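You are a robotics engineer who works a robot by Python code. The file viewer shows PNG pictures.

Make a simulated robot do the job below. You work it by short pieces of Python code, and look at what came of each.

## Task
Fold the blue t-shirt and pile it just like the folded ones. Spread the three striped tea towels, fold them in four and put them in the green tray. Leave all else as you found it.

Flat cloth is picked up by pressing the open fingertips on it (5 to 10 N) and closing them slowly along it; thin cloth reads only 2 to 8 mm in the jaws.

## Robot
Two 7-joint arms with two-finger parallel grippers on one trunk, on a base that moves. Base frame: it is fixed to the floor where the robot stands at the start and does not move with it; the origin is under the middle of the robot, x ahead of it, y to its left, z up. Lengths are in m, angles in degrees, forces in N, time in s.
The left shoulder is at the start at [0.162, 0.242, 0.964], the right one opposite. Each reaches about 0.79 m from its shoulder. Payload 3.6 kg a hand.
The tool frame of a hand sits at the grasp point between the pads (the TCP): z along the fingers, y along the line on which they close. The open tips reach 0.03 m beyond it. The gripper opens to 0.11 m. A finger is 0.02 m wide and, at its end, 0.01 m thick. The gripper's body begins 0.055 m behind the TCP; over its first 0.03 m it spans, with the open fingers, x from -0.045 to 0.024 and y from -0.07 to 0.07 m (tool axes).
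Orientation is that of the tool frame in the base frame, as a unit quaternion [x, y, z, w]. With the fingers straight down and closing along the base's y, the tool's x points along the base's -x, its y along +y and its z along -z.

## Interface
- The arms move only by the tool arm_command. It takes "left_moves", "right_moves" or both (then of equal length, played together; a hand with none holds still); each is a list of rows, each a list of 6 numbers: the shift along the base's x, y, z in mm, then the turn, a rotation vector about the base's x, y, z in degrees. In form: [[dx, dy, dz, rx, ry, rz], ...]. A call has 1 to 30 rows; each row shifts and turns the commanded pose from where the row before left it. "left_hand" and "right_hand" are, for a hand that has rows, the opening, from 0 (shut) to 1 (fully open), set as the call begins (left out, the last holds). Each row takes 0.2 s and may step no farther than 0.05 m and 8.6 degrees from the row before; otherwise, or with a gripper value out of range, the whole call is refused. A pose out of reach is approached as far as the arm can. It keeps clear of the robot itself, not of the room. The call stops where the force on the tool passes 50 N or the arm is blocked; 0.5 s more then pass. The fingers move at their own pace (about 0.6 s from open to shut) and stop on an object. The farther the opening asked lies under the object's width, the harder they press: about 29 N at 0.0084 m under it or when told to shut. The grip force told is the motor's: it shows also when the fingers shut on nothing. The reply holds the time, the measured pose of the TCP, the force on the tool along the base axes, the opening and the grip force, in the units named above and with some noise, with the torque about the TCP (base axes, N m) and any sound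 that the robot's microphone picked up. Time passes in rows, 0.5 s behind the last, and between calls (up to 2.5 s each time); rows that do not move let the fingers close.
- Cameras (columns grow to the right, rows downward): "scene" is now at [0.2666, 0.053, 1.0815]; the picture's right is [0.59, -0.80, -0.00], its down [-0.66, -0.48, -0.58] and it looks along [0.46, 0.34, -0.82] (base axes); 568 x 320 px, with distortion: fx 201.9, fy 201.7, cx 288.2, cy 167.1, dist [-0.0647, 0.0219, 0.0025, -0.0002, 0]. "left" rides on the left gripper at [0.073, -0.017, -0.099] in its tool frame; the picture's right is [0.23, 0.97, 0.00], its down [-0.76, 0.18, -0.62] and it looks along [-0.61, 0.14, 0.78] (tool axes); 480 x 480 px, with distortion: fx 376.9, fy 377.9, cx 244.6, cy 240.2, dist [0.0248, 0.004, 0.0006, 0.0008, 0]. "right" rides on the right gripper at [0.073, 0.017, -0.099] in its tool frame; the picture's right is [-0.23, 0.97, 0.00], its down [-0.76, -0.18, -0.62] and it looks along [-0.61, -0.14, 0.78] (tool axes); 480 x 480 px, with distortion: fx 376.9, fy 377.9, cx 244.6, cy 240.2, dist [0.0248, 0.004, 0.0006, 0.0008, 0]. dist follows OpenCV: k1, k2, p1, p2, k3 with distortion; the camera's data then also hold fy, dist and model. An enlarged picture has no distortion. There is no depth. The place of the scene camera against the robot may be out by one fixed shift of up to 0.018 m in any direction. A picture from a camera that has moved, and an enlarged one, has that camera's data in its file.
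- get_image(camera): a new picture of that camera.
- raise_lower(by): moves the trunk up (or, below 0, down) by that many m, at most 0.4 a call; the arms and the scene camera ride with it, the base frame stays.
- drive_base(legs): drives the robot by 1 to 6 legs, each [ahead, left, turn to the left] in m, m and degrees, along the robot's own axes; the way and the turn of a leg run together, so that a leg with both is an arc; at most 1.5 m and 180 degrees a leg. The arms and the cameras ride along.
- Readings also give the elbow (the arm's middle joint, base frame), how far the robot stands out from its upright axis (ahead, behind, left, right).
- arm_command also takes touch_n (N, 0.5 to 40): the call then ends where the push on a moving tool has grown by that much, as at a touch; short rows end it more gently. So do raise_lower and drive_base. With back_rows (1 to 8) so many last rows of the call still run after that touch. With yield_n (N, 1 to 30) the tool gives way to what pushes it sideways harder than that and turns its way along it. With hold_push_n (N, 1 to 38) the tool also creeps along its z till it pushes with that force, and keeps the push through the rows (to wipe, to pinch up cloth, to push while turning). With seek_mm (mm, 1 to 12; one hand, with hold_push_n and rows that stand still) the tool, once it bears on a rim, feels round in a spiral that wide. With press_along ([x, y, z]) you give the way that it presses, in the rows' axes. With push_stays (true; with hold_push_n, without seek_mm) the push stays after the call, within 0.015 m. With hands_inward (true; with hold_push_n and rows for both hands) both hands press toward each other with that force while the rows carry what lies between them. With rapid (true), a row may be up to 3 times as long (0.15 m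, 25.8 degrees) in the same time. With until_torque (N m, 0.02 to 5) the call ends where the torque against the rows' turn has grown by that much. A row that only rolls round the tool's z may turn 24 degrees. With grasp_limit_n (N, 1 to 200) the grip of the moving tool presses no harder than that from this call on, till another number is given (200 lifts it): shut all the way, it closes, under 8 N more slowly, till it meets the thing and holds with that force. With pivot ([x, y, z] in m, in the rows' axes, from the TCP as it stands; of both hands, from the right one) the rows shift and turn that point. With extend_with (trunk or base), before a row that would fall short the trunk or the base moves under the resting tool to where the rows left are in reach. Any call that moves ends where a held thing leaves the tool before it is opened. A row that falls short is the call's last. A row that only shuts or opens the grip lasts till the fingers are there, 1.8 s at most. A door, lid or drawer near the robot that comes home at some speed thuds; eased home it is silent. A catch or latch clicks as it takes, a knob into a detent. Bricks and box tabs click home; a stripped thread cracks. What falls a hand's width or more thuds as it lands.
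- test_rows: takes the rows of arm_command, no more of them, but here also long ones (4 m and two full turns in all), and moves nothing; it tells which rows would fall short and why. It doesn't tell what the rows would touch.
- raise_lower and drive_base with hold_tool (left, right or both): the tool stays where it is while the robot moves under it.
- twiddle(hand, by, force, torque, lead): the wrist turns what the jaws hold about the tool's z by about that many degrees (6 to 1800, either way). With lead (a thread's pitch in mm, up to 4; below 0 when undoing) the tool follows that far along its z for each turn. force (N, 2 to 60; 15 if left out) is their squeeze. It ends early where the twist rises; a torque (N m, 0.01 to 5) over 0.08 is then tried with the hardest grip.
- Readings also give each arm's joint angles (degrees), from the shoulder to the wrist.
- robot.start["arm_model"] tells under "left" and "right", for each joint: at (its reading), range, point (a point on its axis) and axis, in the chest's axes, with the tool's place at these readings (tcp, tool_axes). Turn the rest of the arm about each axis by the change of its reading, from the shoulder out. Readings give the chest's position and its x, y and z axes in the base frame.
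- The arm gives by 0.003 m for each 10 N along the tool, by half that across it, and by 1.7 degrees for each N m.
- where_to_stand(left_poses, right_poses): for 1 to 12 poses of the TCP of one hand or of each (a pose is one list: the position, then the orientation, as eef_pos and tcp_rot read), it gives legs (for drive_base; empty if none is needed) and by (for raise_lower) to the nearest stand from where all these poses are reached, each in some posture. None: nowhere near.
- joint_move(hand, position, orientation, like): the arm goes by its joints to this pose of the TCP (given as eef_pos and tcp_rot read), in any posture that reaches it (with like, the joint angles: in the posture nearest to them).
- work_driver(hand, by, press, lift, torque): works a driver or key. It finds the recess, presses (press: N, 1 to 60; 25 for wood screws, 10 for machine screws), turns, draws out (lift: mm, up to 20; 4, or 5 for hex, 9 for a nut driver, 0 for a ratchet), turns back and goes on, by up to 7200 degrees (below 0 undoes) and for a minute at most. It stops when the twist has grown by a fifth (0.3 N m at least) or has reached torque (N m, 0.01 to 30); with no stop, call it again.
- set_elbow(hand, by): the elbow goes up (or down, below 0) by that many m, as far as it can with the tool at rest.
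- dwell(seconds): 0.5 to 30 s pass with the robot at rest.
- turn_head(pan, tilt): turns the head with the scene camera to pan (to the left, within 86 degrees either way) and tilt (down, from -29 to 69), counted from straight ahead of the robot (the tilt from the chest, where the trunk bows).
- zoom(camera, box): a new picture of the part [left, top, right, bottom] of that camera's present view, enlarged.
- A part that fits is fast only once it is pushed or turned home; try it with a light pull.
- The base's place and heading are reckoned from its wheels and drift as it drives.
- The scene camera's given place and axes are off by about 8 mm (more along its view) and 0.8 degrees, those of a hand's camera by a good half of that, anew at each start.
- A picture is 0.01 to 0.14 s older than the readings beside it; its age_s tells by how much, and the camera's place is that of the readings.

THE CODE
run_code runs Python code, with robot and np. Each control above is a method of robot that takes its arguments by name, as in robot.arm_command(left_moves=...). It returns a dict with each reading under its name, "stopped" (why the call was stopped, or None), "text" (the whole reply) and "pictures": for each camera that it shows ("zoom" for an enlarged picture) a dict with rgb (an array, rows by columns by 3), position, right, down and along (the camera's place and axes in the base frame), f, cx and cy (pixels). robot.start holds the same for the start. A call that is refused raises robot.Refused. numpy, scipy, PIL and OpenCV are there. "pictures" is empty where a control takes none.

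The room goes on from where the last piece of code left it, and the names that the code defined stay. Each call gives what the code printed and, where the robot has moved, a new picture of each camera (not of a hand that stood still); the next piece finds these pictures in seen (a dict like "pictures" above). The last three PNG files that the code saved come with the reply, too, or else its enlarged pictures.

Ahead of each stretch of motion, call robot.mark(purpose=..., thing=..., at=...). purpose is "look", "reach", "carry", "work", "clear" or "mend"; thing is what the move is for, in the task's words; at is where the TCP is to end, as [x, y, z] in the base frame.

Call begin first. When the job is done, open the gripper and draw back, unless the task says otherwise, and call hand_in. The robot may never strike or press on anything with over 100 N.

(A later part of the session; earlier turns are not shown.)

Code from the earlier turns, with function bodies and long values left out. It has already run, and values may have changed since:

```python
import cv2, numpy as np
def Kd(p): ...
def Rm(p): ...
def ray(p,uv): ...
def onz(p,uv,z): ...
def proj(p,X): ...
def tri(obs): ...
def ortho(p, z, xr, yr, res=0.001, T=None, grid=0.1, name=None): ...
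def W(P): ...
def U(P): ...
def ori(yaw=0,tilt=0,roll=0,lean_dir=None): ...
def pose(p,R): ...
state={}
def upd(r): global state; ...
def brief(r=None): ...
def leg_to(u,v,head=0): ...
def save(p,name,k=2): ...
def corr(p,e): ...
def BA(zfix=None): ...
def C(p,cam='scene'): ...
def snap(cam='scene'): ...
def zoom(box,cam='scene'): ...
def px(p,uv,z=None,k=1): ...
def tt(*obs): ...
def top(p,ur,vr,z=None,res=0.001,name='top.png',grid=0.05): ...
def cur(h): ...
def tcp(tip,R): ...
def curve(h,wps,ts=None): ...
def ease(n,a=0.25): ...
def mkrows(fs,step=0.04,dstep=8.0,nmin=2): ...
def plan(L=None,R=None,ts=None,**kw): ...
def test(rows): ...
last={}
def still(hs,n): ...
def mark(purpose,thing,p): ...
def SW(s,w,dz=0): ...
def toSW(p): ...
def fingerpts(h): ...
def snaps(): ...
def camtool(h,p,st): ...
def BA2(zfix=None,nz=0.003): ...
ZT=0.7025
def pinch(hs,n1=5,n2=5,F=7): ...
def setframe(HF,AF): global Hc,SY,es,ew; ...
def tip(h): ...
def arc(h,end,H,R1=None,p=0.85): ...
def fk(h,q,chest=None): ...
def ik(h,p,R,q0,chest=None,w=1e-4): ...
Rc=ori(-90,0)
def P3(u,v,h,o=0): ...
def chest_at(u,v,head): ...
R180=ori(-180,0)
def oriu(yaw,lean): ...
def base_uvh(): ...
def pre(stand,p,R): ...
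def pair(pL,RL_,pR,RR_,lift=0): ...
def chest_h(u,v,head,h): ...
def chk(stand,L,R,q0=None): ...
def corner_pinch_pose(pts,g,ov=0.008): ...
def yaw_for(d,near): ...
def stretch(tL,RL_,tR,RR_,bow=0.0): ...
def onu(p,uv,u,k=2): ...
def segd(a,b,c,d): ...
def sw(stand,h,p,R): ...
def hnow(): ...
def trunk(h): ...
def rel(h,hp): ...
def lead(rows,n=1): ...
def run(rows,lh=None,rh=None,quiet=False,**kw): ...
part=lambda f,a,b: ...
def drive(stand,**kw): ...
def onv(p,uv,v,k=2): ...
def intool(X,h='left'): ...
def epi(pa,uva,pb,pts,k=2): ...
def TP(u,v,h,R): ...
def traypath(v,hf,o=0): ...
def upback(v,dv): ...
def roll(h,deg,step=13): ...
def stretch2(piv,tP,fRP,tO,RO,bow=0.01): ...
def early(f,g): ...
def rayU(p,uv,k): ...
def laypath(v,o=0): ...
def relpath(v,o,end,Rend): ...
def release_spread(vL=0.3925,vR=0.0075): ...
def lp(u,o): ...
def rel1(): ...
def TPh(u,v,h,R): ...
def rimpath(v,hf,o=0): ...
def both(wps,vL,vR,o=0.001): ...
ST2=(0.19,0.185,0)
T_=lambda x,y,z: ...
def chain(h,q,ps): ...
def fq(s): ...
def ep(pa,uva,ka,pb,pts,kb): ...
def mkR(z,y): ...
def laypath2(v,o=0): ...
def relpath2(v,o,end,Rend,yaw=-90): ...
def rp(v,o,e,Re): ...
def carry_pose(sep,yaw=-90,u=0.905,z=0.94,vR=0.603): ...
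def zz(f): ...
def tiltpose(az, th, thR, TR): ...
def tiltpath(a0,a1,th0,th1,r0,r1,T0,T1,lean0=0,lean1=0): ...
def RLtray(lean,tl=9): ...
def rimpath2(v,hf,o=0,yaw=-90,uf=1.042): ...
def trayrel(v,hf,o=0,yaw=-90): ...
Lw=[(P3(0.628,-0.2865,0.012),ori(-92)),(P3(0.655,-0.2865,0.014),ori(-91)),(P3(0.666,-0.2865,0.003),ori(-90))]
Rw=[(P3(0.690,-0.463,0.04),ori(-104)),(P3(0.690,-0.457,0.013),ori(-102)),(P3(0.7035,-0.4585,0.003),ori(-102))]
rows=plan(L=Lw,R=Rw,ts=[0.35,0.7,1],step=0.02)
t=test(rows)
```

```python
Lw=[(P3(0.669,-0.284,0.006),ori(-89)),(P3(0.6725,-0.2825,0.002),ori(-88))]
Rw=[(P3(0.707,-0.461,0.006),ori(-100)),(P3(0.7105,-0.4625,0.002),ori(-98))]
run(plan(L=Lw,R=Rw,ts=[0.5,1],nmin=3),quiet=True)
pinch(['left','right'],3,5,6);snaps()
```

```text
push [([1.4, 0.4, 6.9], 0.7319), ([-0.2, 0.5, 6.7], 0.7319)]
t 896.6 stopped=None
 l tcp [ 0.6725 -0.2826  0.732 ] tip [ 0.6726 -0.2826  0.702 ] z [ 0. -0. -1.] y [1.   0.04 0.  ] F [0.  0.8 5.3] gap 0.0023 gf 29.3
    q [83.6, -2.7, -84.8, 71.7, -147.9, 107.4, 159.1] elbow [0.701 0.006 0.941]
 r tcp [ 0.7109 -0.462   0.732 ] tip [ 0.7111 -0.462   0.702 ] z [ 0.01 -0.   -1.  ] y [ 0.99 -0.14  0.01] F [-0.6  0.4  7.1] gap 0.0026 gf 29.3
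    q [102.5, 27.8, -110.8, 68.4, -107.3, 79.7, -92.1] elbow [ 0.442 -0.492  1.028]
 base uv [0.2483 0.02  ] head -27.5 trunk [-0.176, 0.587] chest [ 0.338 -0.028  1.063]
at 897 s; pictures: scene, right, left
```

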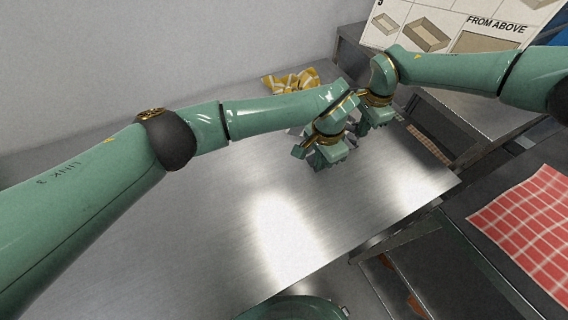

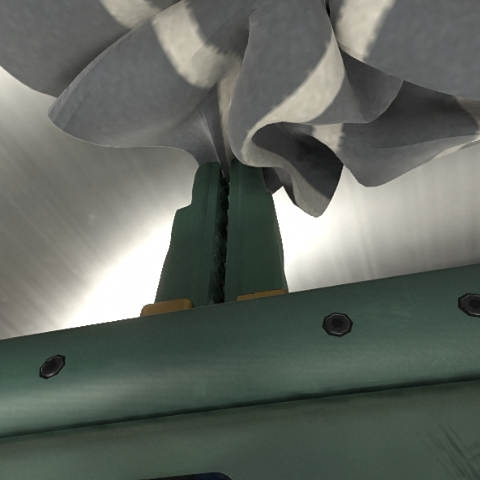

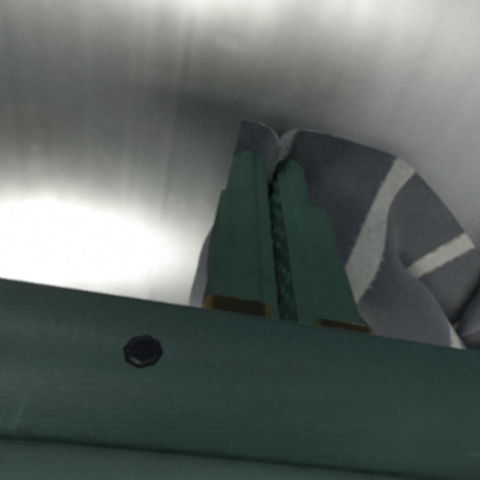

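```python
def hangpose(sep,u=0.86,h=0.335,vm=0.2,lean=22):
    out=[]
    for v in (vm+sep/2,vm-sep/2):
        p,R_=pre(ST2,(u,v,ZT+h),oriu(-90,lean));out.append((tcp(p,R_),R_))
    return out
A_,B_=hangpose(0.378);print(A_[0],B_[0])
Lw=[TP(0.70,-0.255,0.10,oriu(-93,3)),TP(0.80,-0.17,0.25,oriu(-106,12)),A_]
Rw=[TP(0.71,-0.462,0.10,oriu(-101,3)),TP(0.725,-0.455,0.25,oriu(-110,12)),B_]
rows=plan(L=Lw,R=Rw,ts=[0.28,0.65,1],step=0.04)
t=test(rows)
if 'short' not in t:
    mark('work','grey tea towel',A_[0])
    run(rows);snaps();save(last['scene'],'/tmp/s.png',2)
```

```text
[ 0.9268 -0.1033  1.0653] [ 0.7523 -0.4386  1.0653]
18 rows: every row is in reach
t 900.6 stopped=None
 l tcp [ 0.927  -0.1031  1.0627] tip [ 0.937  -0.108   1.0349] z [ 0.33 -0.16 -0.93] y [ 0.83 -0.42  0.37] F [-0.1 -0.8 -0.3] gap 0.0023 gf 28.8
    q [124.3, 33.1, -84.5, 78.4, -131.6, 113.7, 97.9] elbow [0.767 0.185 1.146]
 r tcp [ 0.752  -0.4387  1.0622] tip [ 0.7619 -0.444   1.0344] z [ 0.33 -0.18 -0.93] y [ 0.83 -0.42  0.37] F [ 0.7  1.  -0.3] gap 0.0026 gf 29.2
    q [135.9, 28.1, -103.8, 77.5, -111.3, 98.3, -72.4] elbow [ 0.412 -0.477  1.194]
 base uv [0.2484 0.0199] head -27.5 trunk [-0.176, 0.587] chest [ 0.338 -0.029  1.062]
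at 901 s; pictures: scene, right, left, s.png
```

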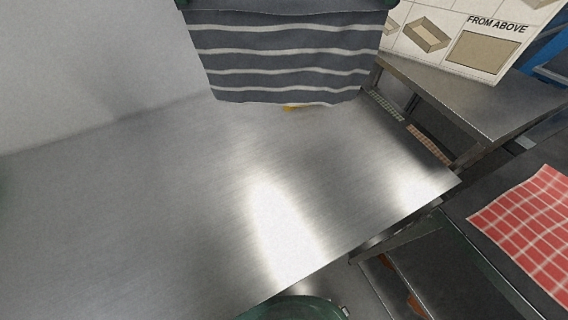

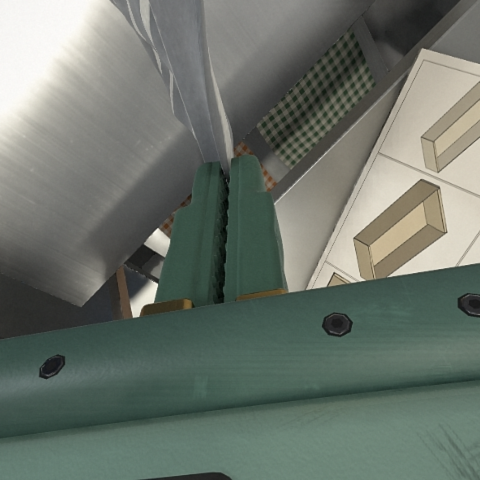

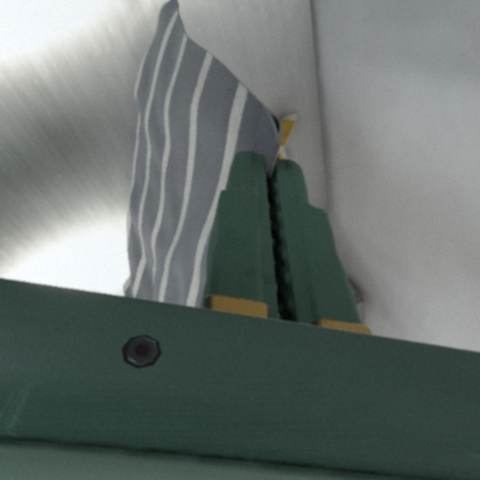

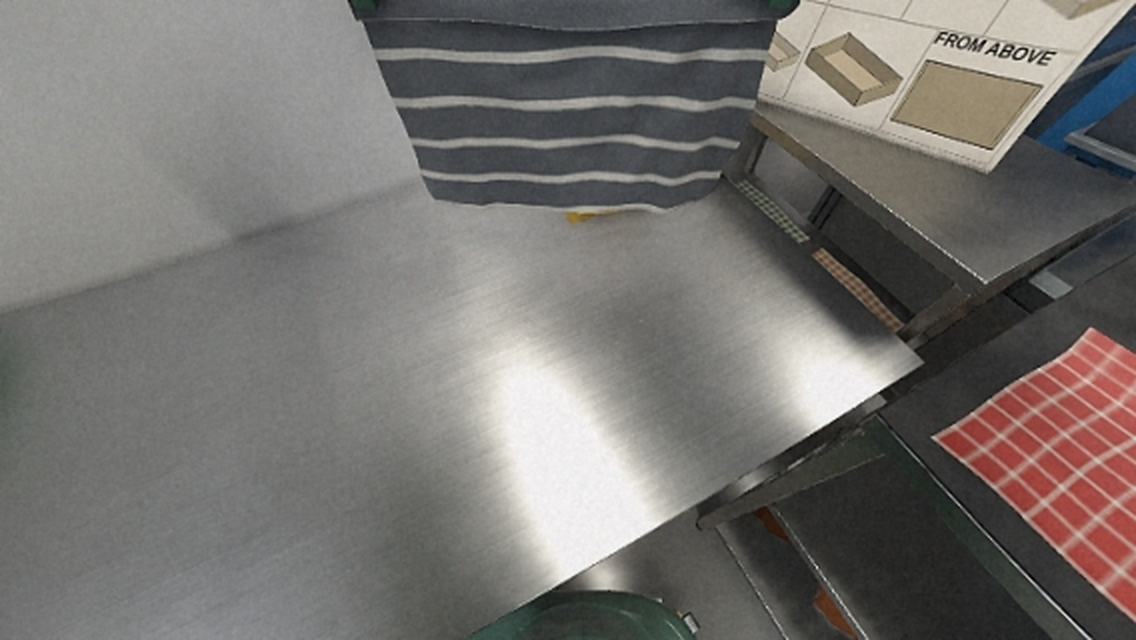

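```python
mark('carry','grey tea towel',TP(0.86,0.389,0.335,oriu(-90,22))[0])
drive(ST2);brief();snaps()
save(last['scene'],'/tmp/s.png',2)
```

```text
drive [ 0.191  0.182 -0.1  ] None
t 903.0 stopped=None
 l tcp [0.8488 0.3895 1.0621] tip [0.8601 0.3898 1.0343] z [ 0.38  0.01 -0.93] y [0.93 0.   0.38] F [ 0.4 -0.4 -0.4] gap 0.0023 gf 28.7
    q [124.2, 33.4, -84.4, 79.0, -131.8, 113.5, 98.3] elbow [0.573 0.572 1.145]
 r tcp [0.8496 0.0112 1.0619] tip [0.8608 0.0112 1.034 ] z [ 0.37 -0.   -0.93] y [ 0.93 -0.    0.37] F [ 0.2  1.2 -0.4] gap 0.0026 gf 28.9
    q [135.8, 28.0, -103.8, 77.2, -111.2, 98.3, -72.4] elbow [ 0.566 -0.18   1.194]
 base uv [0.1914 0.1823] head -0.1 trunk [-0.176, 0.587] chest [0.293 0.183 1.063]
at 903 s; pictures: scene, right, left, s.png
```

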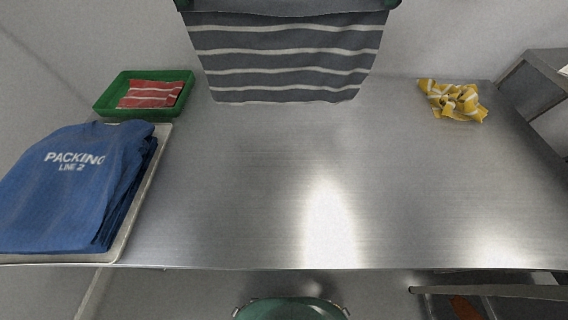

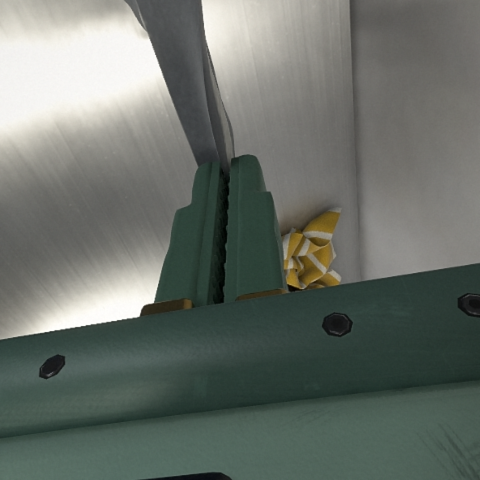

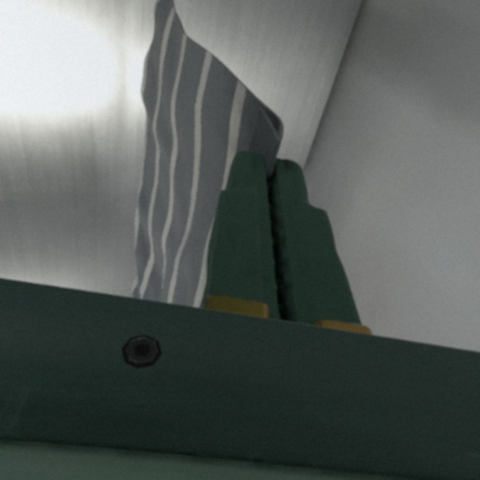

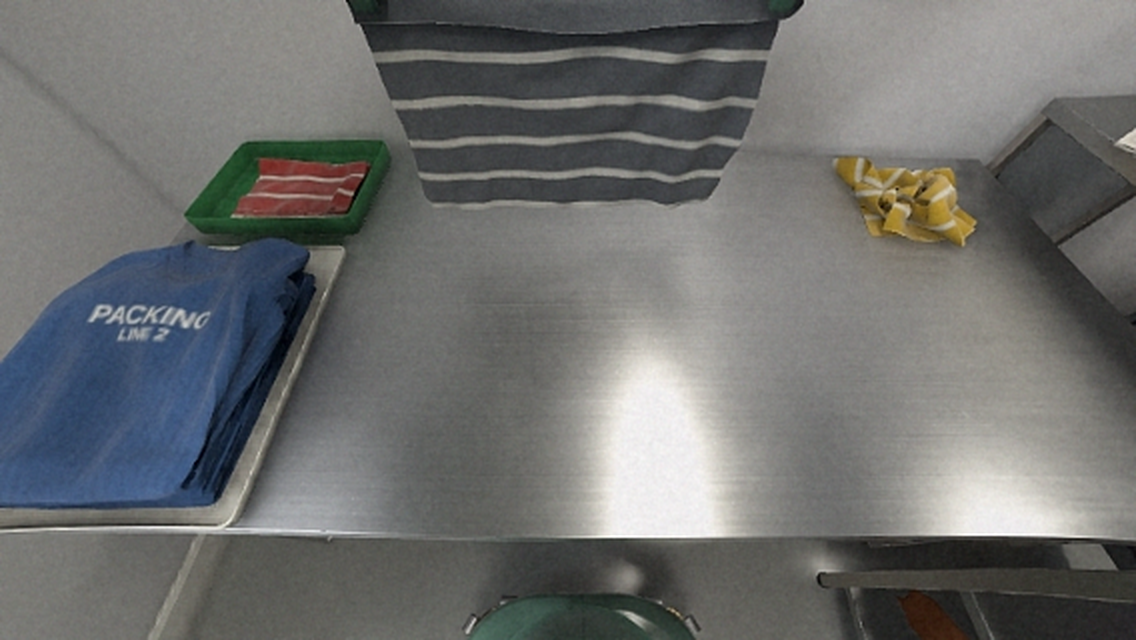

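```python
def laypath3(v,o=0):
    return [TP(0.858,v,0.285+o,oriu(-90,23)),TP(0.825,v,0.248+o,oriu(-90,23)),TP(0.76,v,0.20+o,oriu(-90,21)),TP(0.60,v,0.055+o,oriu(-90,10)),TP(0.548,v,0.028+o,oriu(-90,2)),TP(0.549,v,0.008+o,oriu(-90,0))]
Lw=laypath3(0.389,0.001);Rw=laypath3(0.011)
rows=plan(L=Lw,R=Rw,step=0.032)
t=test(rows)
if 'short' not in t:
    mark('work','grey tea towel',Lw[-1][0])
    run(rows)
    snaps();top(last['scene'],(0.46,0.9),(-0.1,0.5),res=0.0006,name='/tmp/top.png')
```

```text
19 rows: every row is in reach
t 909.8 stopped=None
 l tcp [0.5487 0.3888 0.7414] tip [0.5487 0.3887 0.7114] z [ 0. -0. -1.] y [1. 0. 0.] F [-0.  -0.5 -0.4] gap 0.0023 gf 28.5
    q [81.8, 56.5, -93.9, 137.9, -148.5, 101.2, 142.2] elbow [0.489 0.669 0.975]
 r tcp [0.5478 0.0113 0.7403] tip [0.5479 0.0112 0.7103] z [ 0. -0. -1.] y [1. 0. 0.] F [0.3 1.3 0.4] gap 0.0026 gf 28.7
    q [103.7, 44.5, -118.0, 136.7, -138.7, 84.9, -17.9] elbow [ 0.552 -0.259  1.033]
 base uv [0.1915 0.1822] head -0.1 trunk [-0.176, 0.587] chest [0.293 0.183 1.063]
at 910 s; pictures: scene, right, left, top.png
```

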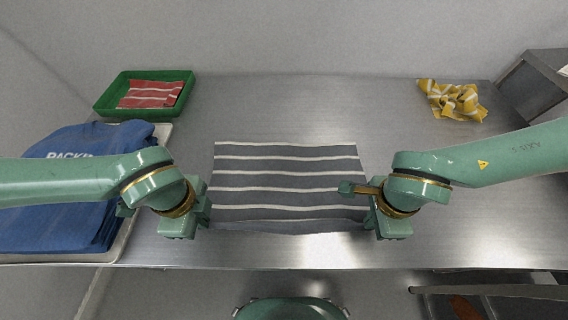

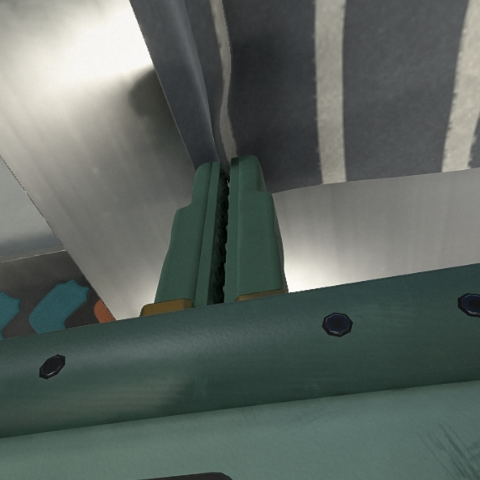

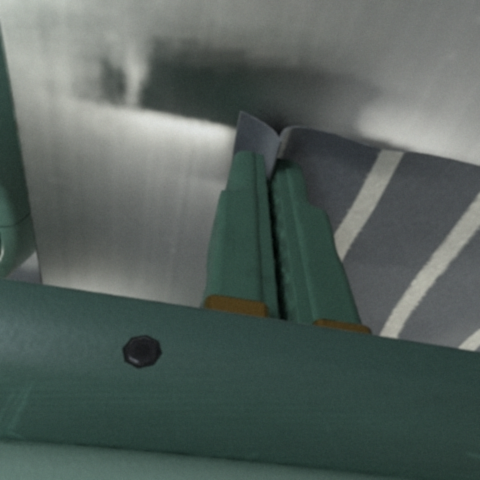

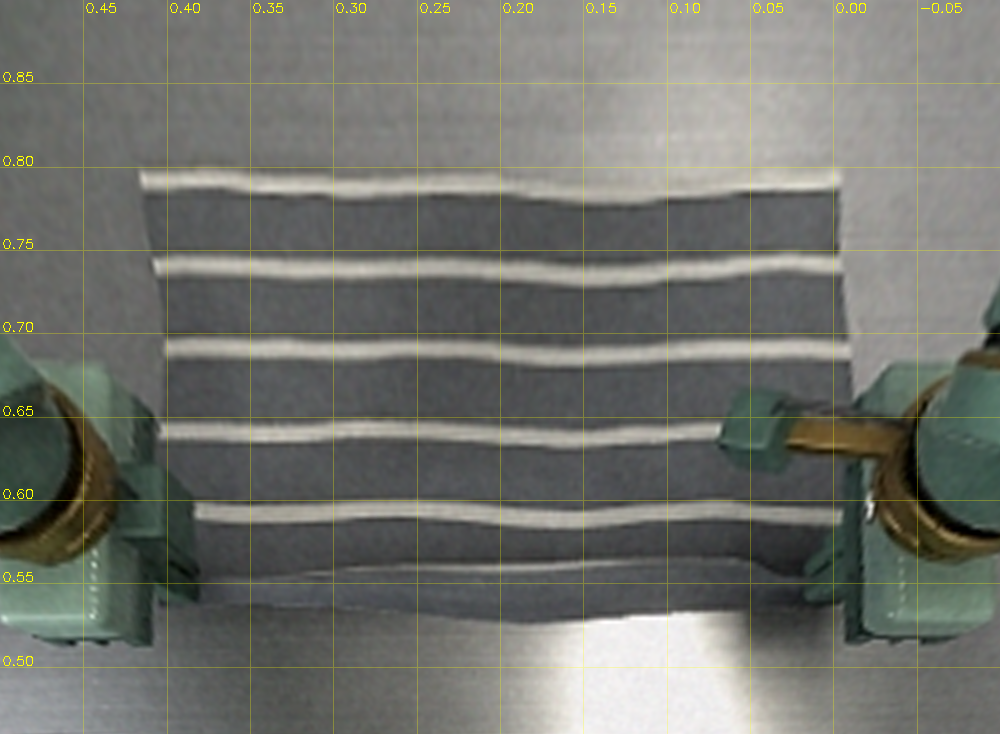

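```python
def unpinch(vL,vR,u0=0.549):
    mark('clear','tea towel',P3(0.56,0.385,0.11))
    run(plan(L=[(P3(u0,vL,0.0,0.001),Rc)],R=[(P3(u0,vR,-0.0005),Rc)],nmin=2),quiet=True)
    print(state['left_ft_force'],state['right_ft_force'])
    eL=P3(0.55,0.385,0.10);eR=P3(0.70,0.02,0.13)
    Lw=[(P3(u0-0.022,vL,0.0,0.001),oriu(-90,-1)),(P3(u0-0.025,vL,0.035),oriu(-92,-7)),(eL,oriu(-125,-8))]
    Rw=[(P3(u0-0.022,vR,-0.0005),oriu(-90,-1)),(P3(u0-0.02,vR,0.035),oriu(-92,-5)),(eR,ori(-135))]
    rows=plan(L=Lw,R=Rw,ts=[0.25,0.45,1.0],step=0.04)
    t=test(rows)
    if 'short' not in t:
        run(rows,lh=0.45,rh=0.45);snaps()
        z2=zoom([185,125,395,260],'scene')
        top(z2,(0.47,0.82),(-0.05,0.45),res=0.0005,name='/tmp/top.png')
unpinch(0.389,0.011)
```

```text
[0.1, -0.9, -0.3] [-0.4, 1.6, 0.5]
14 rows: every row is in reach
t 913.8 stopped=None
 l tcp [0.5499 0.3855 0.8323] tip [0.5458 0.3856 0.8026] z [-0.14  0.   -0.99] y [ 0.81 -0.57 -0.11] F [-0.3  0.2 -0.4] gap 0.0494 gf 0.0
    q [99.2, 55.8, -90.9, 138.1, -124.9, 109.1, 102.1] elbow [0.509 0.667 1.033]
 r tcp [0.6994 0.0202 0.8631] tip [0.6995 0.0201 0.8331] z [ 0. -0. -1.] y [ 0.7  -0.71  0.  ] F [ 0.1  0.8 -0.2] gap 0.0491 gf 0.0
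    q [114.9, 39.6, -101.5, 109.4, -116.2, 98.7, -6.1] elbow [ 0.569 -0.235  1.091]
 base uv [0.1915 0.1822] head -0.1 trunk [-0.176, 0.587] chest [0.293 0.183 1.063]
at 914 s; pictures: scene, right, left, top.png
```

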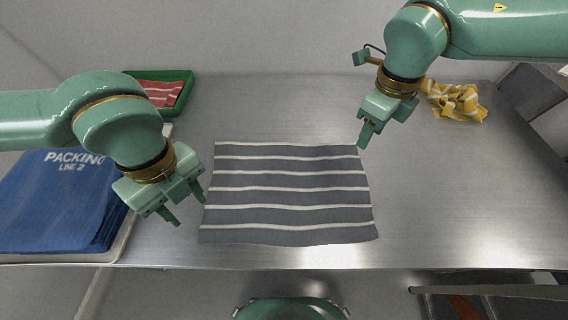

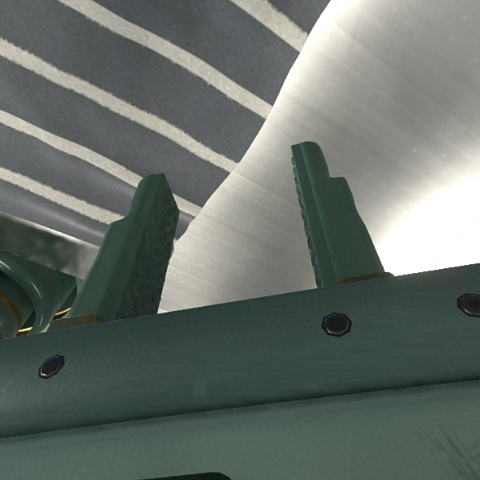

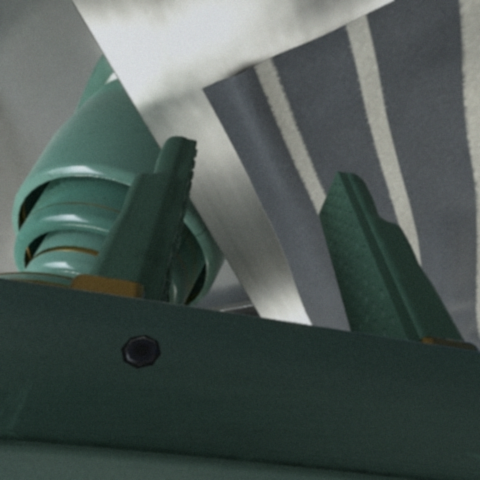

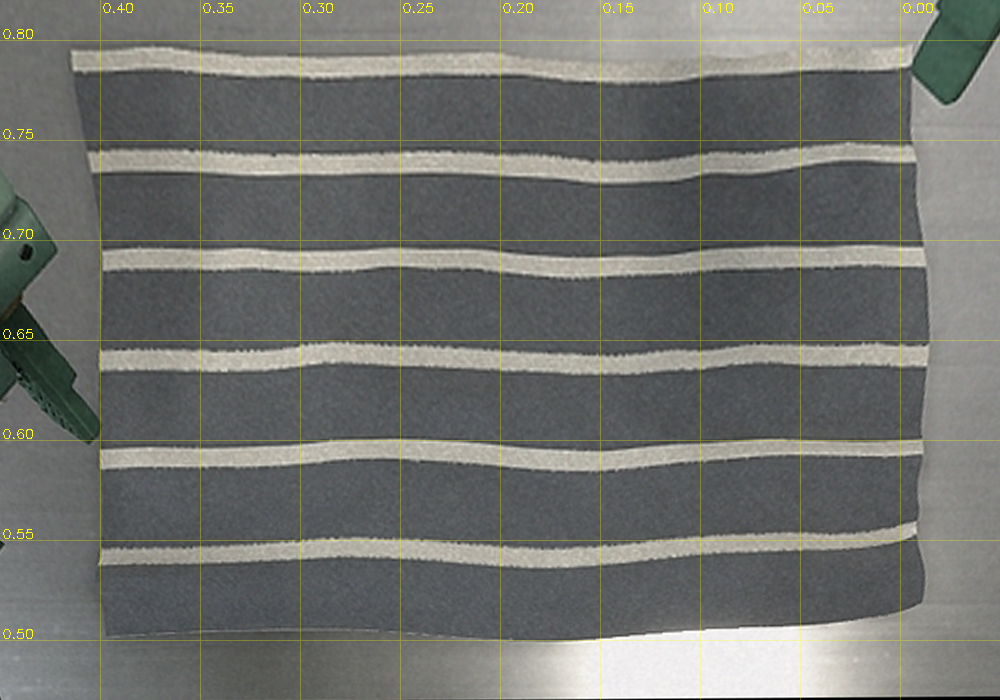

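```python
def fold1_pinch(uN,vN,uF,vF,thing):
    Lw=[(P3(uN+0.008,vN+0.06,0.07),oriu(-165,-2)),(P3(uN,vN+0.003,0.025,0.001),R180),(P3(uN,vN,0.002,0.001),R180)]
    Rw=[(P3(uF-0.016,vF-0.055,0.08),ori(-168)),(P3(uF,vF-0.003,0.025),R180),(P3(uF,vF,0.002),R180)]
    rows=plan(L=Lw,R=Rw,ts=[0.55,0.86,1.0],step=0.04,dstep=8.4)
    t=test(rows)
    if 'short' not in t:
        mark('reach',thing,Lw[-1][0])
        run(rows,lh=0.58,rh=0.58,quiet=True)
        pinch(['left','right'],3,5,5);snaps()
        z2=zoom([185,125,395,260],'scene')
        top(z2,(0.47,0.82),(-0.05,0.45),res=0.0005,name='/tmp/top.png')
uN,vN,uF,vF=0.513,0.205,0.780,0.214
fold1_pinch(uN,vN,uF,vF,'grey tea towel')
```

```text
11 rows: every row is in reach
push [([0.3, 0.7, 4.1], 0.7322), ([-0.1, -0.7, 7.3], 0.732)]
t 920.2 stopped=None
 l tcp [0.513  0.2046 0.7322] tip [0.513  0.2045 0.7022] z [-0. -0. -1.] y [-0. -1.  0.] F [ 0.1 -0.7  5.3] gap 0.0026 gf 29.6
    q [93.1, 13.8, -107.7, 125.6, -142.4, 97.3, 85.8] elbow [0.611 0.472 0.977]
 r tcp [0.7801 0.2141 0.7321] tip [0.7801 0.2143 0.7021] z [ 0.    0.01 -1.  ] y [ 0.   -1.   -0.01] F [-1. -0.  4.] gap 0.0026 gf 29.1
    q [94.6, -2.8, -98.5, 55.7, -122.5, 91.6, 32.4] elbow [ 0.615 -0.015  0.99 ]
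 base uv [0.1915 0.1822] head -0.1 trunk [-0.176, 0.587] chest [0.293 0.183 1.062]
at 920 s; pictures: scene, right, left, top.png
```

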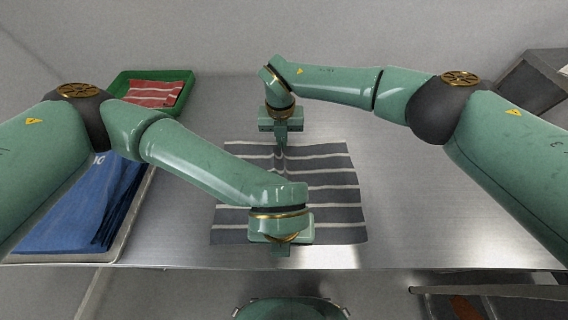

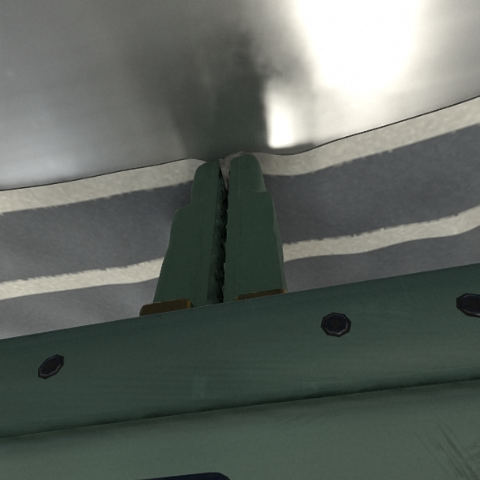

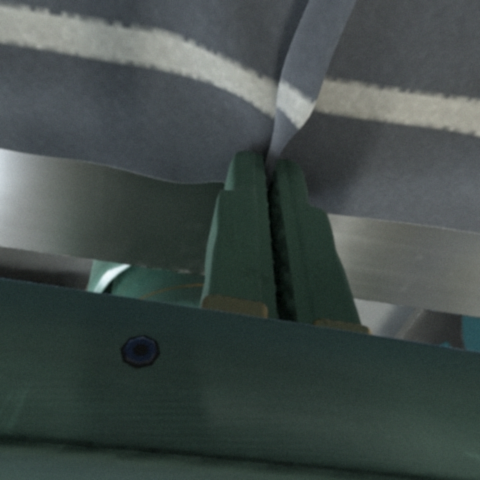

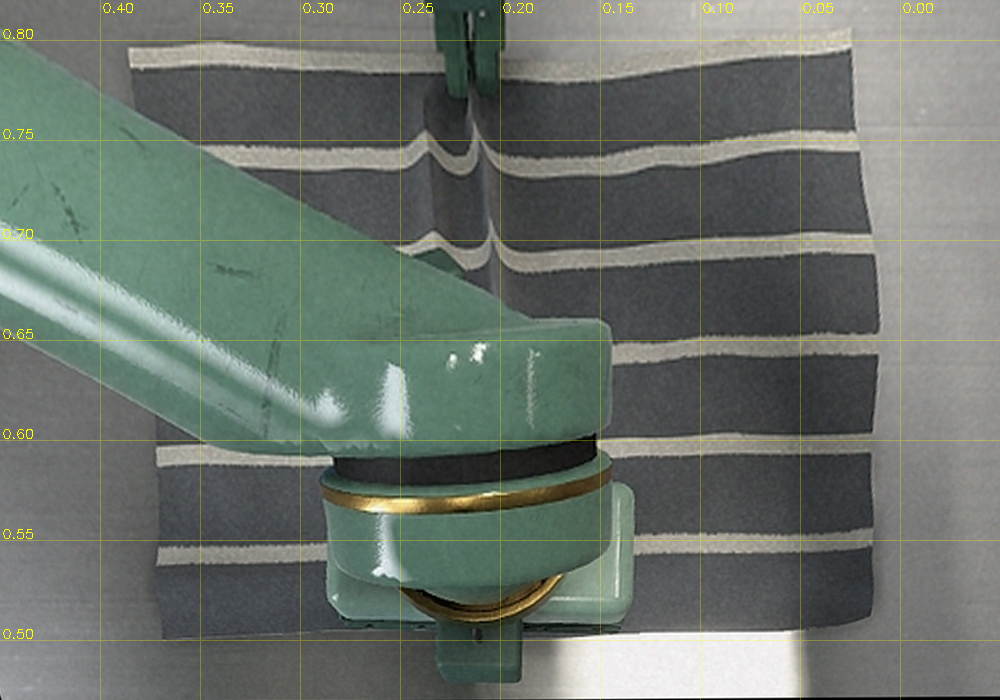

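```python
def fold1_lay(uN,vN,uF,vF,thing):
    Lw=[(P3(uN,vN,0.10,0.001),R180),(P3(uN,0.207,0.207,0.001),R180)]
    Rw=[(P3(uF+0.001,vF,0.10),R180),(P3(uF+0.002,0.207,0.207),R180)]
    rows=plan(L=Lw,R=Rw,step=0.035)
    t=test(rows)
    if 'short' in t: return
    mark('work',thing,lp(uN,0.001)[-1][0])
    r=run(rows,quiet=True);save(last['right'],'/tmp/r_hang.png',1)
    print(state['left_finger_gap'],state['right_finger_gap'],state['left_ft_force'])
    if r['stopped'] or min(state['left_finger_gap'],state['right_finger_gap'])<0.0015: return
    rows=plan(L=lp(uN,0.001),R=lp(uF+0.002,0),step=0.028)
    t=test(rows)
    if 'short' in t: return
    run(rows);snaps();top(last['scene'],(0.46,0.85),(-0.1,0.3),res=0.0005,name='/tmp/top.png')
fold1_lay(uN,vN,uF,vF,'grey tea towel')
```

```text
8 rows: every row is in reach
0.0026 0.0026 [0.4, 0.2, -0.6]
13 rows: every row is in reach
t 925.6 stopped=None
 l tcp [ 0.5127 -0.0002  0.744 ] tip [ 0.5129 -0.0002  0.714 ] z [ 0. -0. -1.] y [-0. -1.  0.] F [0.5 0.1 0.3] gap 0.0026 gf 28.9
    q [93.7, -23.2, -104.2, 84.0, -129.9, 95.8, 80.5] elbow [0.578 0.276 0.99 ]
 r tcp [ 0.7813 -0.0002  0.7426] tip [ 0.7812 -0.0004  0.7126] z [-0.   -0.01 -1.  ] y [-0.   -1.    0.01] F [-0.   0.9  0.5] gap 0.0026 gf 28.6
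    q [98.5, 32.0, -100.8, 82.7, -121.0, 89.0, 26.0] elbow [ 0.588 -0.199  1.013]
 base uv [0.1915 0.1822] head -0.1 trunk [-0.176, 0.587] chest [0.293 0.183 1.062]
at 926 s; pictures: scene, right, left, r_hang.png, top.png
```

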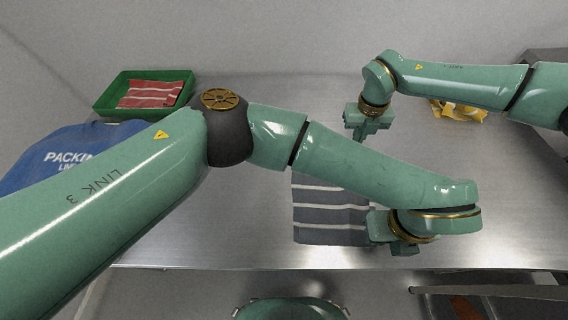

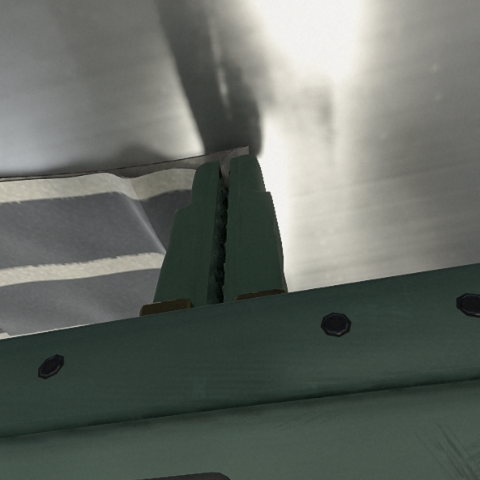

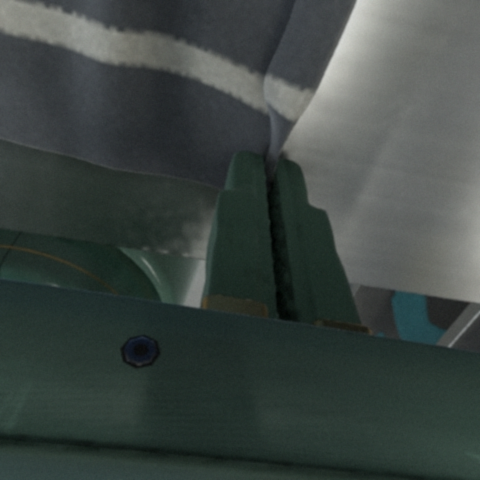

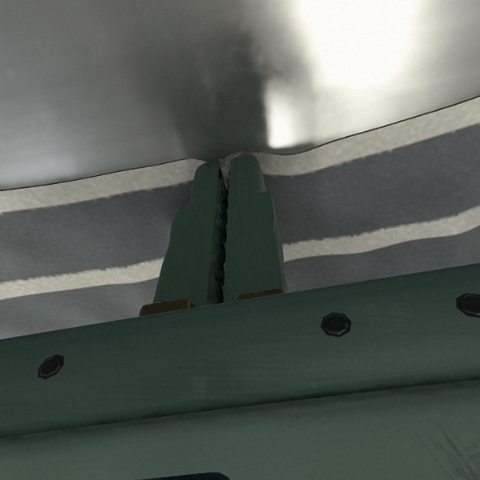

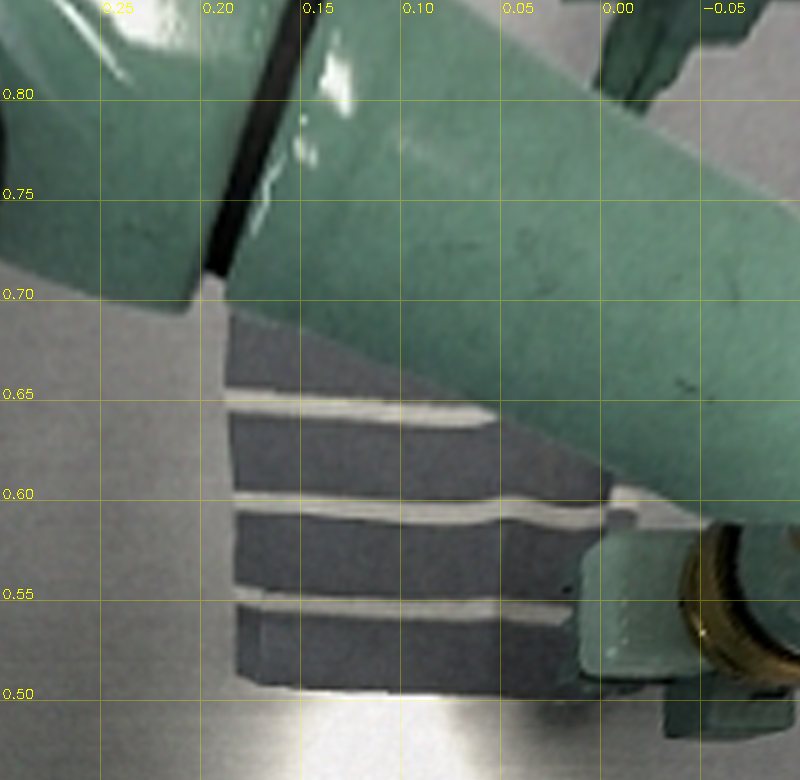

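```python
def fold1_release(uN,uF,thing):
    Lw=[(P3(uN,-0.02,0.010,0.001),ori(-180,0,6)),(P3(uN,-0.035,0.014,0.001),ori(-180,0,11)),(P3(uN+0.005,-0.03,0.06),ori(-175,0,10)),(P3(0.56,0.14,0.11),ori(-135)),(P3(0.63,0.27,0.10),ori(-90))]
    Rw=[(P3(uF+0.002,-0.02,0.008),R180),(P3(uF+0.002,-0.038,0.011),R180),(P3(uF,-0.043,0.06),ori(-175)),(P3(0.72,-0.055,0.10),ori(-135)),(P3(0.65,-0.05,0.10),ori(-90))]
    rows=lead(plan(L=Lw,R=Rw,ts=[0.11,0.2,0.33,0.68,1.0],step=0.045,dstep=8.4),2)
    t=test(rows)
    if 'short' not in t:
        mark('clear',thing,Lw[-1][0])
        run(rows,lh=0.3,rh=0.3);snaps()
        z2=zoom([255,125,415,260],'scene')
        top(z2,(0.46,0.82),(-0.08,0.25),res=0.0004,name='/tmp/top.png')
fold1_release(uN,uF,'grey tea towel')
```

```text
23 rows: every row is in reach
t 930.9 stopped=None
 l tcp [0.6295 0.2705 0.8318] tip [0.6296 0.2703 0.8018] z [ 0.   -0.01 -1.  ] y [ 1. -0.  0.] F [-0.  -0.1 -0.4] gap 0.0325 gf 0.0
    q [94.9, 30.5, -84.4, 119.3, -137.2, 115.7, 139.4] elbow [0.59  0.558 1.004]
 r tcp [ 0.6503 -0.05    0.833 ] tip [ 0.6503 -0.0501  0.803 ] z [-0. -0. -1.] y [ 1. -0. -0.] F [0.2 0.7 0. ] gap 0.0325 gf 0.1
    q [117.2, 54.7, -109.6, 122.6, -118.0, 92.7, -50.7] elbow [ 0.513 -0.297  1.086]
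 base uv [0.1915 0.1822] head -0.1 trunk [-0.176, 0.587] chest [0.293 0.183 1.062]
at 931 s; pictures: scene, right, left, top.png
```

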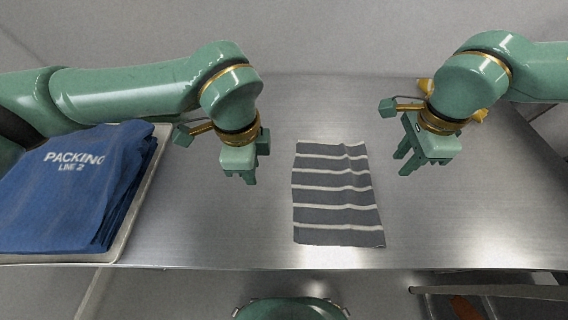

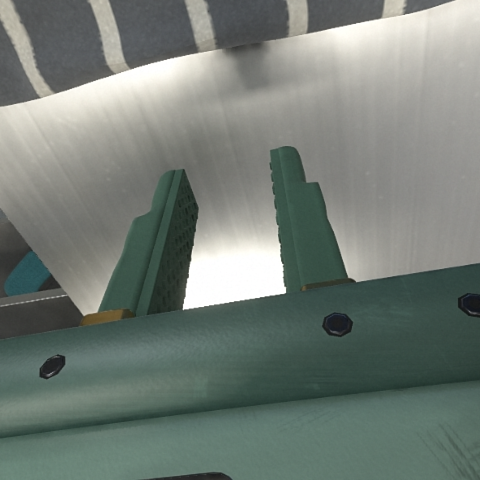

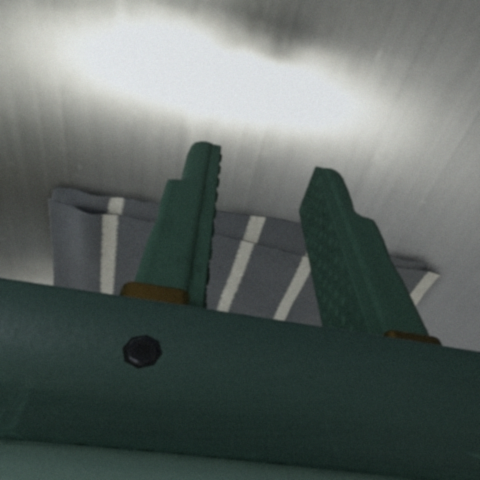

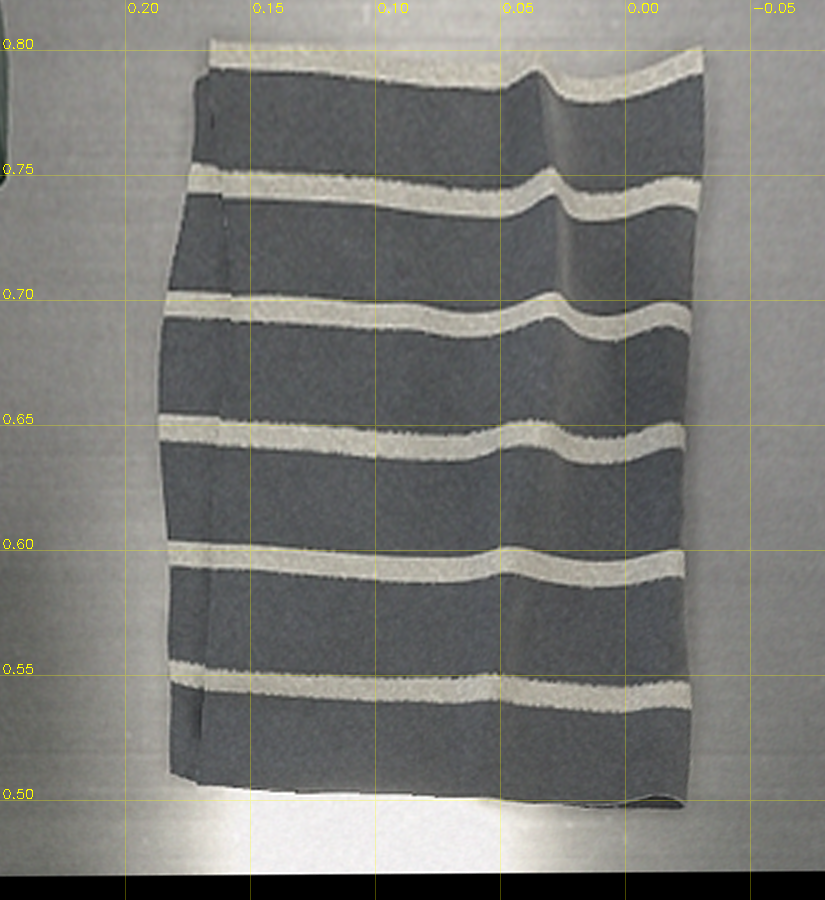

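```python
def fold2_pinch(uL,vL_,uR,vR_,thing):
    Lw=[(P3(uL,vL_+0.034,0.05),Rc),(P3(uL,vL_,0.005,0.001),Rc)]
    Rw=[(P3(uR+0.002,vR_-0.008,0.05),Rc),(P3(uR,vR_,0.004),Rc)]
    rows=plan(L=Lw,R=Rw,ts=[0.6,1.0],step=0.03,nmin=6)
    t=test(rows)
    if 'short' in t: return
    mark('reach',thing,Lw[-1][0])
    run(rows,lh=0.6,rh=0.6,quiet=True)
    pinch(['left','right'],4,5,5)
    if min(state['left_finger_gap'],state['right_finger_gap'])<0.003: return
    Lw=[(P3(uL+0.002,vL_-0.001,0.085,0.001),Rc)];Rw=[(P3(uR+0.002,vR_,0.085),Rc)]
    mark('work',thing,Lw[-1][0])
    run(plan(L=Lw,R=Rw,step=0.025));snaps()
    za=zoom([130,10,400,280],'left');save(za,'/tmp/za.png',1.5)
    zc=zoom([275,130,415,240],'scene');save(zc,'/tmp/zc.png',2)
uL,vL_,uR,vR_=0.642,0.149,0.636,-0.015
fold2_pinch(uL,vL_,uR,vR_,'grey tea towel')
```

```text
7 rows: every row is in reach
push [([-0.7, 0.6, 3.8], 0.733), ([0.5, -0.3, 5.5], 0.7318)]
t 937.2 stopped=None
 l tcp [0.6414 0.1481 0.733 ] tip [0.6414 0.1483 0.703 ] z [-0.    0.01 -1.  ] y [ 1.    0.01 -0.  ] F [-0.7  0.2  5.3] gap 0.0117 gf 22.5
    q [85.1, 6.8, -90.9, 94.2, -145.7, 107.5, 143.8] elbow [0.604 0.433 0.943]
 r tcp [ 0.6361 -0.0143  0.7318] tip [ 0.6359 -0.0141  0.7018] z [-0.    0.01 -1.  ] y [ 1.  0. -0.] F [-0.3  1.8  3.7] gap 0.0034 gf 29.3
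    q [102.2, 46.9, -112.1, 119.2, -128.6, 82.3, -38.2] elbow [ 0.544 -0.268  1.029]
 base uv [0.1915 0.1822] head -0.1 trunk [-0.176, 0.587] chest [0.292 0.183 1.062]
t 938.6 stopped=None
 l tcp [0.6446 0.1487 0.8169] tip [0.6446 0.1486 0.7869] z [-0.   -0.01 -1.  ] y [ 1. -0. -0.] F [-0.  -0.1 -0.6] gap 0.0117 gf 22.5
    q [94.1, 7.7, -86.0, 99.0, -139.9, 115.1, 142.1] elbow [0.618 0.438 0.992]
 r tcp [ 0.6373 -0.0156  0.8157] tip [ 0.6372 -0.0157  0.7857] z [-0. -0. -1.] y [ 1.  0. -0.] F [ 0.   0.5 -0.3] gap 0.0034 gf 29.2
    q [112.9, 49.4, -107.9, 124.3, -121.2, 92.1, -42.7] elbow [ 0.536 -0.277  1.073]
 base uv [0.1915 0.1822] head -0.1 trunk [-0.176, 0.587] chest [0.293 0.182 1.062]
at 939 s; pictures: scene, right, left, za.png, zc.png
```

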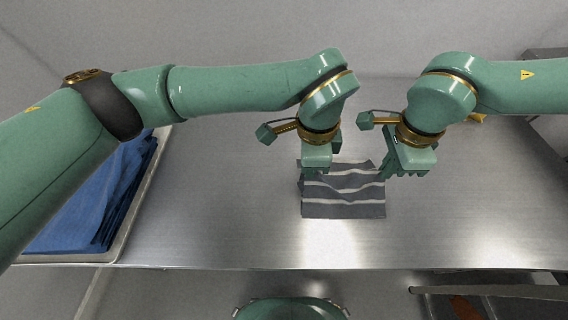

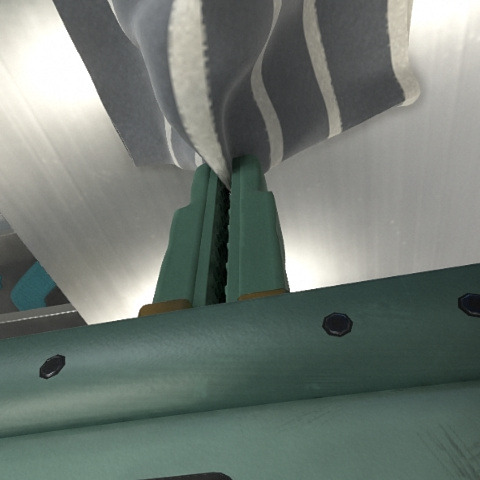

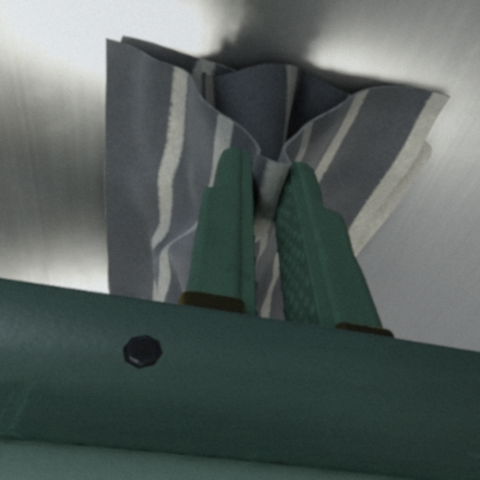

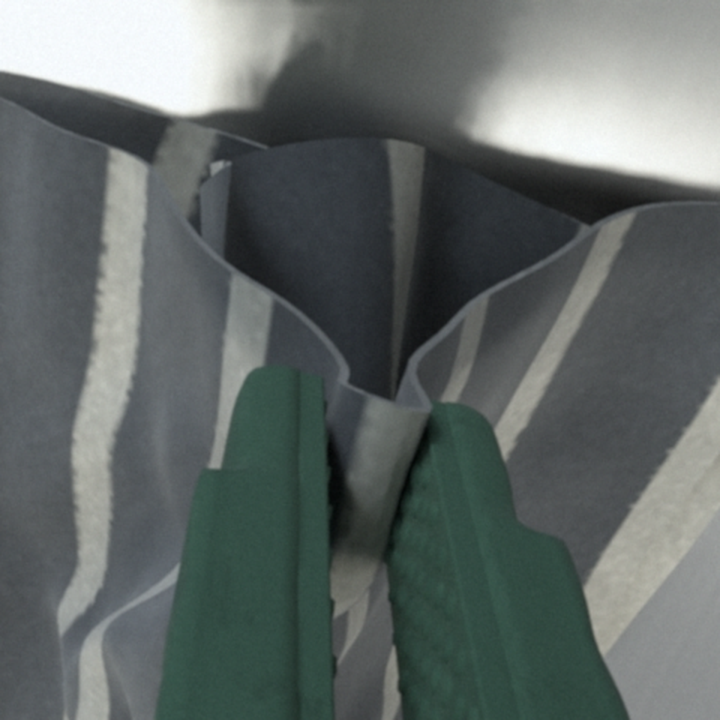

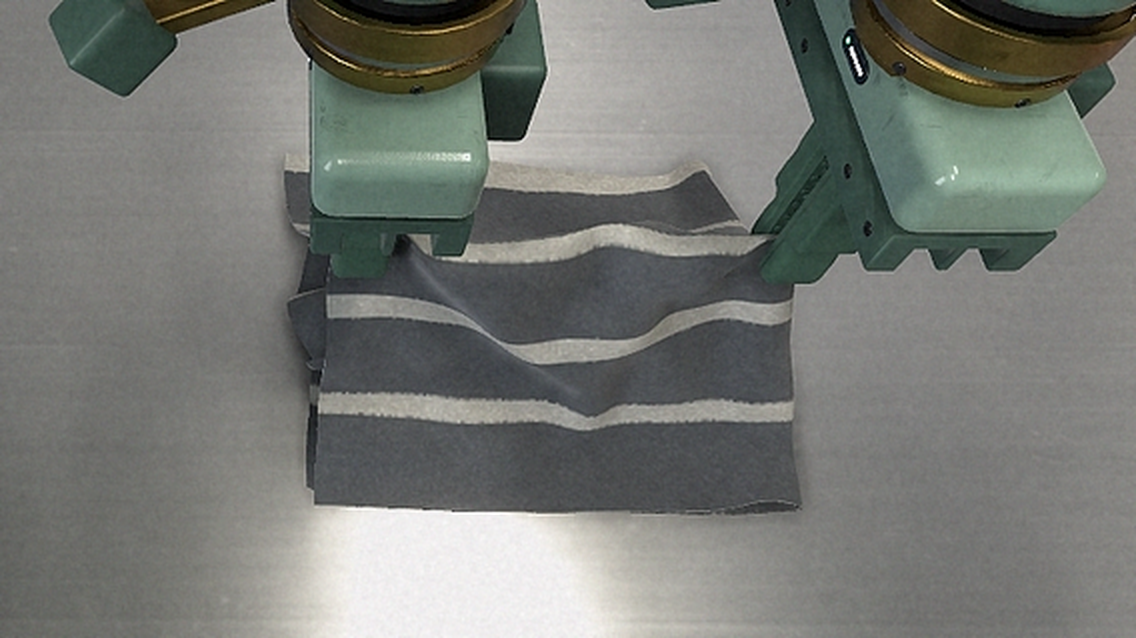

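```python
mark('mend','grey tea towel',P3(uL,vL_,0.02))
Lw=[(P3(uL+0.002,vL_+0.002,0.022,0.001),Rc)];Rw=[(P3(uR+0.001,vR_,0.012),Rc)]
run(plan(L=Lw,R=Rw,step=0.015));snaps()
za=zoom([100,10,440,300],'left');save(za,'/tmp/za.png',1.5)
zc=zoom([275,130,415,250],'scene');save(zc,'/tmp/zc.png',2)
```

```text
t 940.6 stopped=None
 l tcp [0.6434 0.1509 0.7554] tip [0.6434 0.1509 0.7254] z [-0. -0. -1.] y [ 1. -0. -0.] F [-0.1  0.1 -0.2] gap 0.0117 gf 23.0
    q [87.4, 7.9, -89.6, 96.5, -144.0, 109.2, 143.2] elbow [0.608 0.439 0.956]
 r tcp [ 0.6372 -0.0151  0.7445] tip [ 0.6373 -0.0152  0.7145] z [ 0. -0. -1.] y [1. 0. 0.] F [0.3 0.6 0.3] gap 0.0034 gf 29.2
    q [103.5, 47.3, -111.2, 120.5, -128.7, 84.6, -38.6] elbow [ 0.542 -0.27   1.035]
 base uv [0.1915 0.1822] head -0.1 trunk [-0.176, 0.587] chest [0.293 0.182 1.062]
at 941 s; pictures: scene, right, left, za.png, zc.png
```

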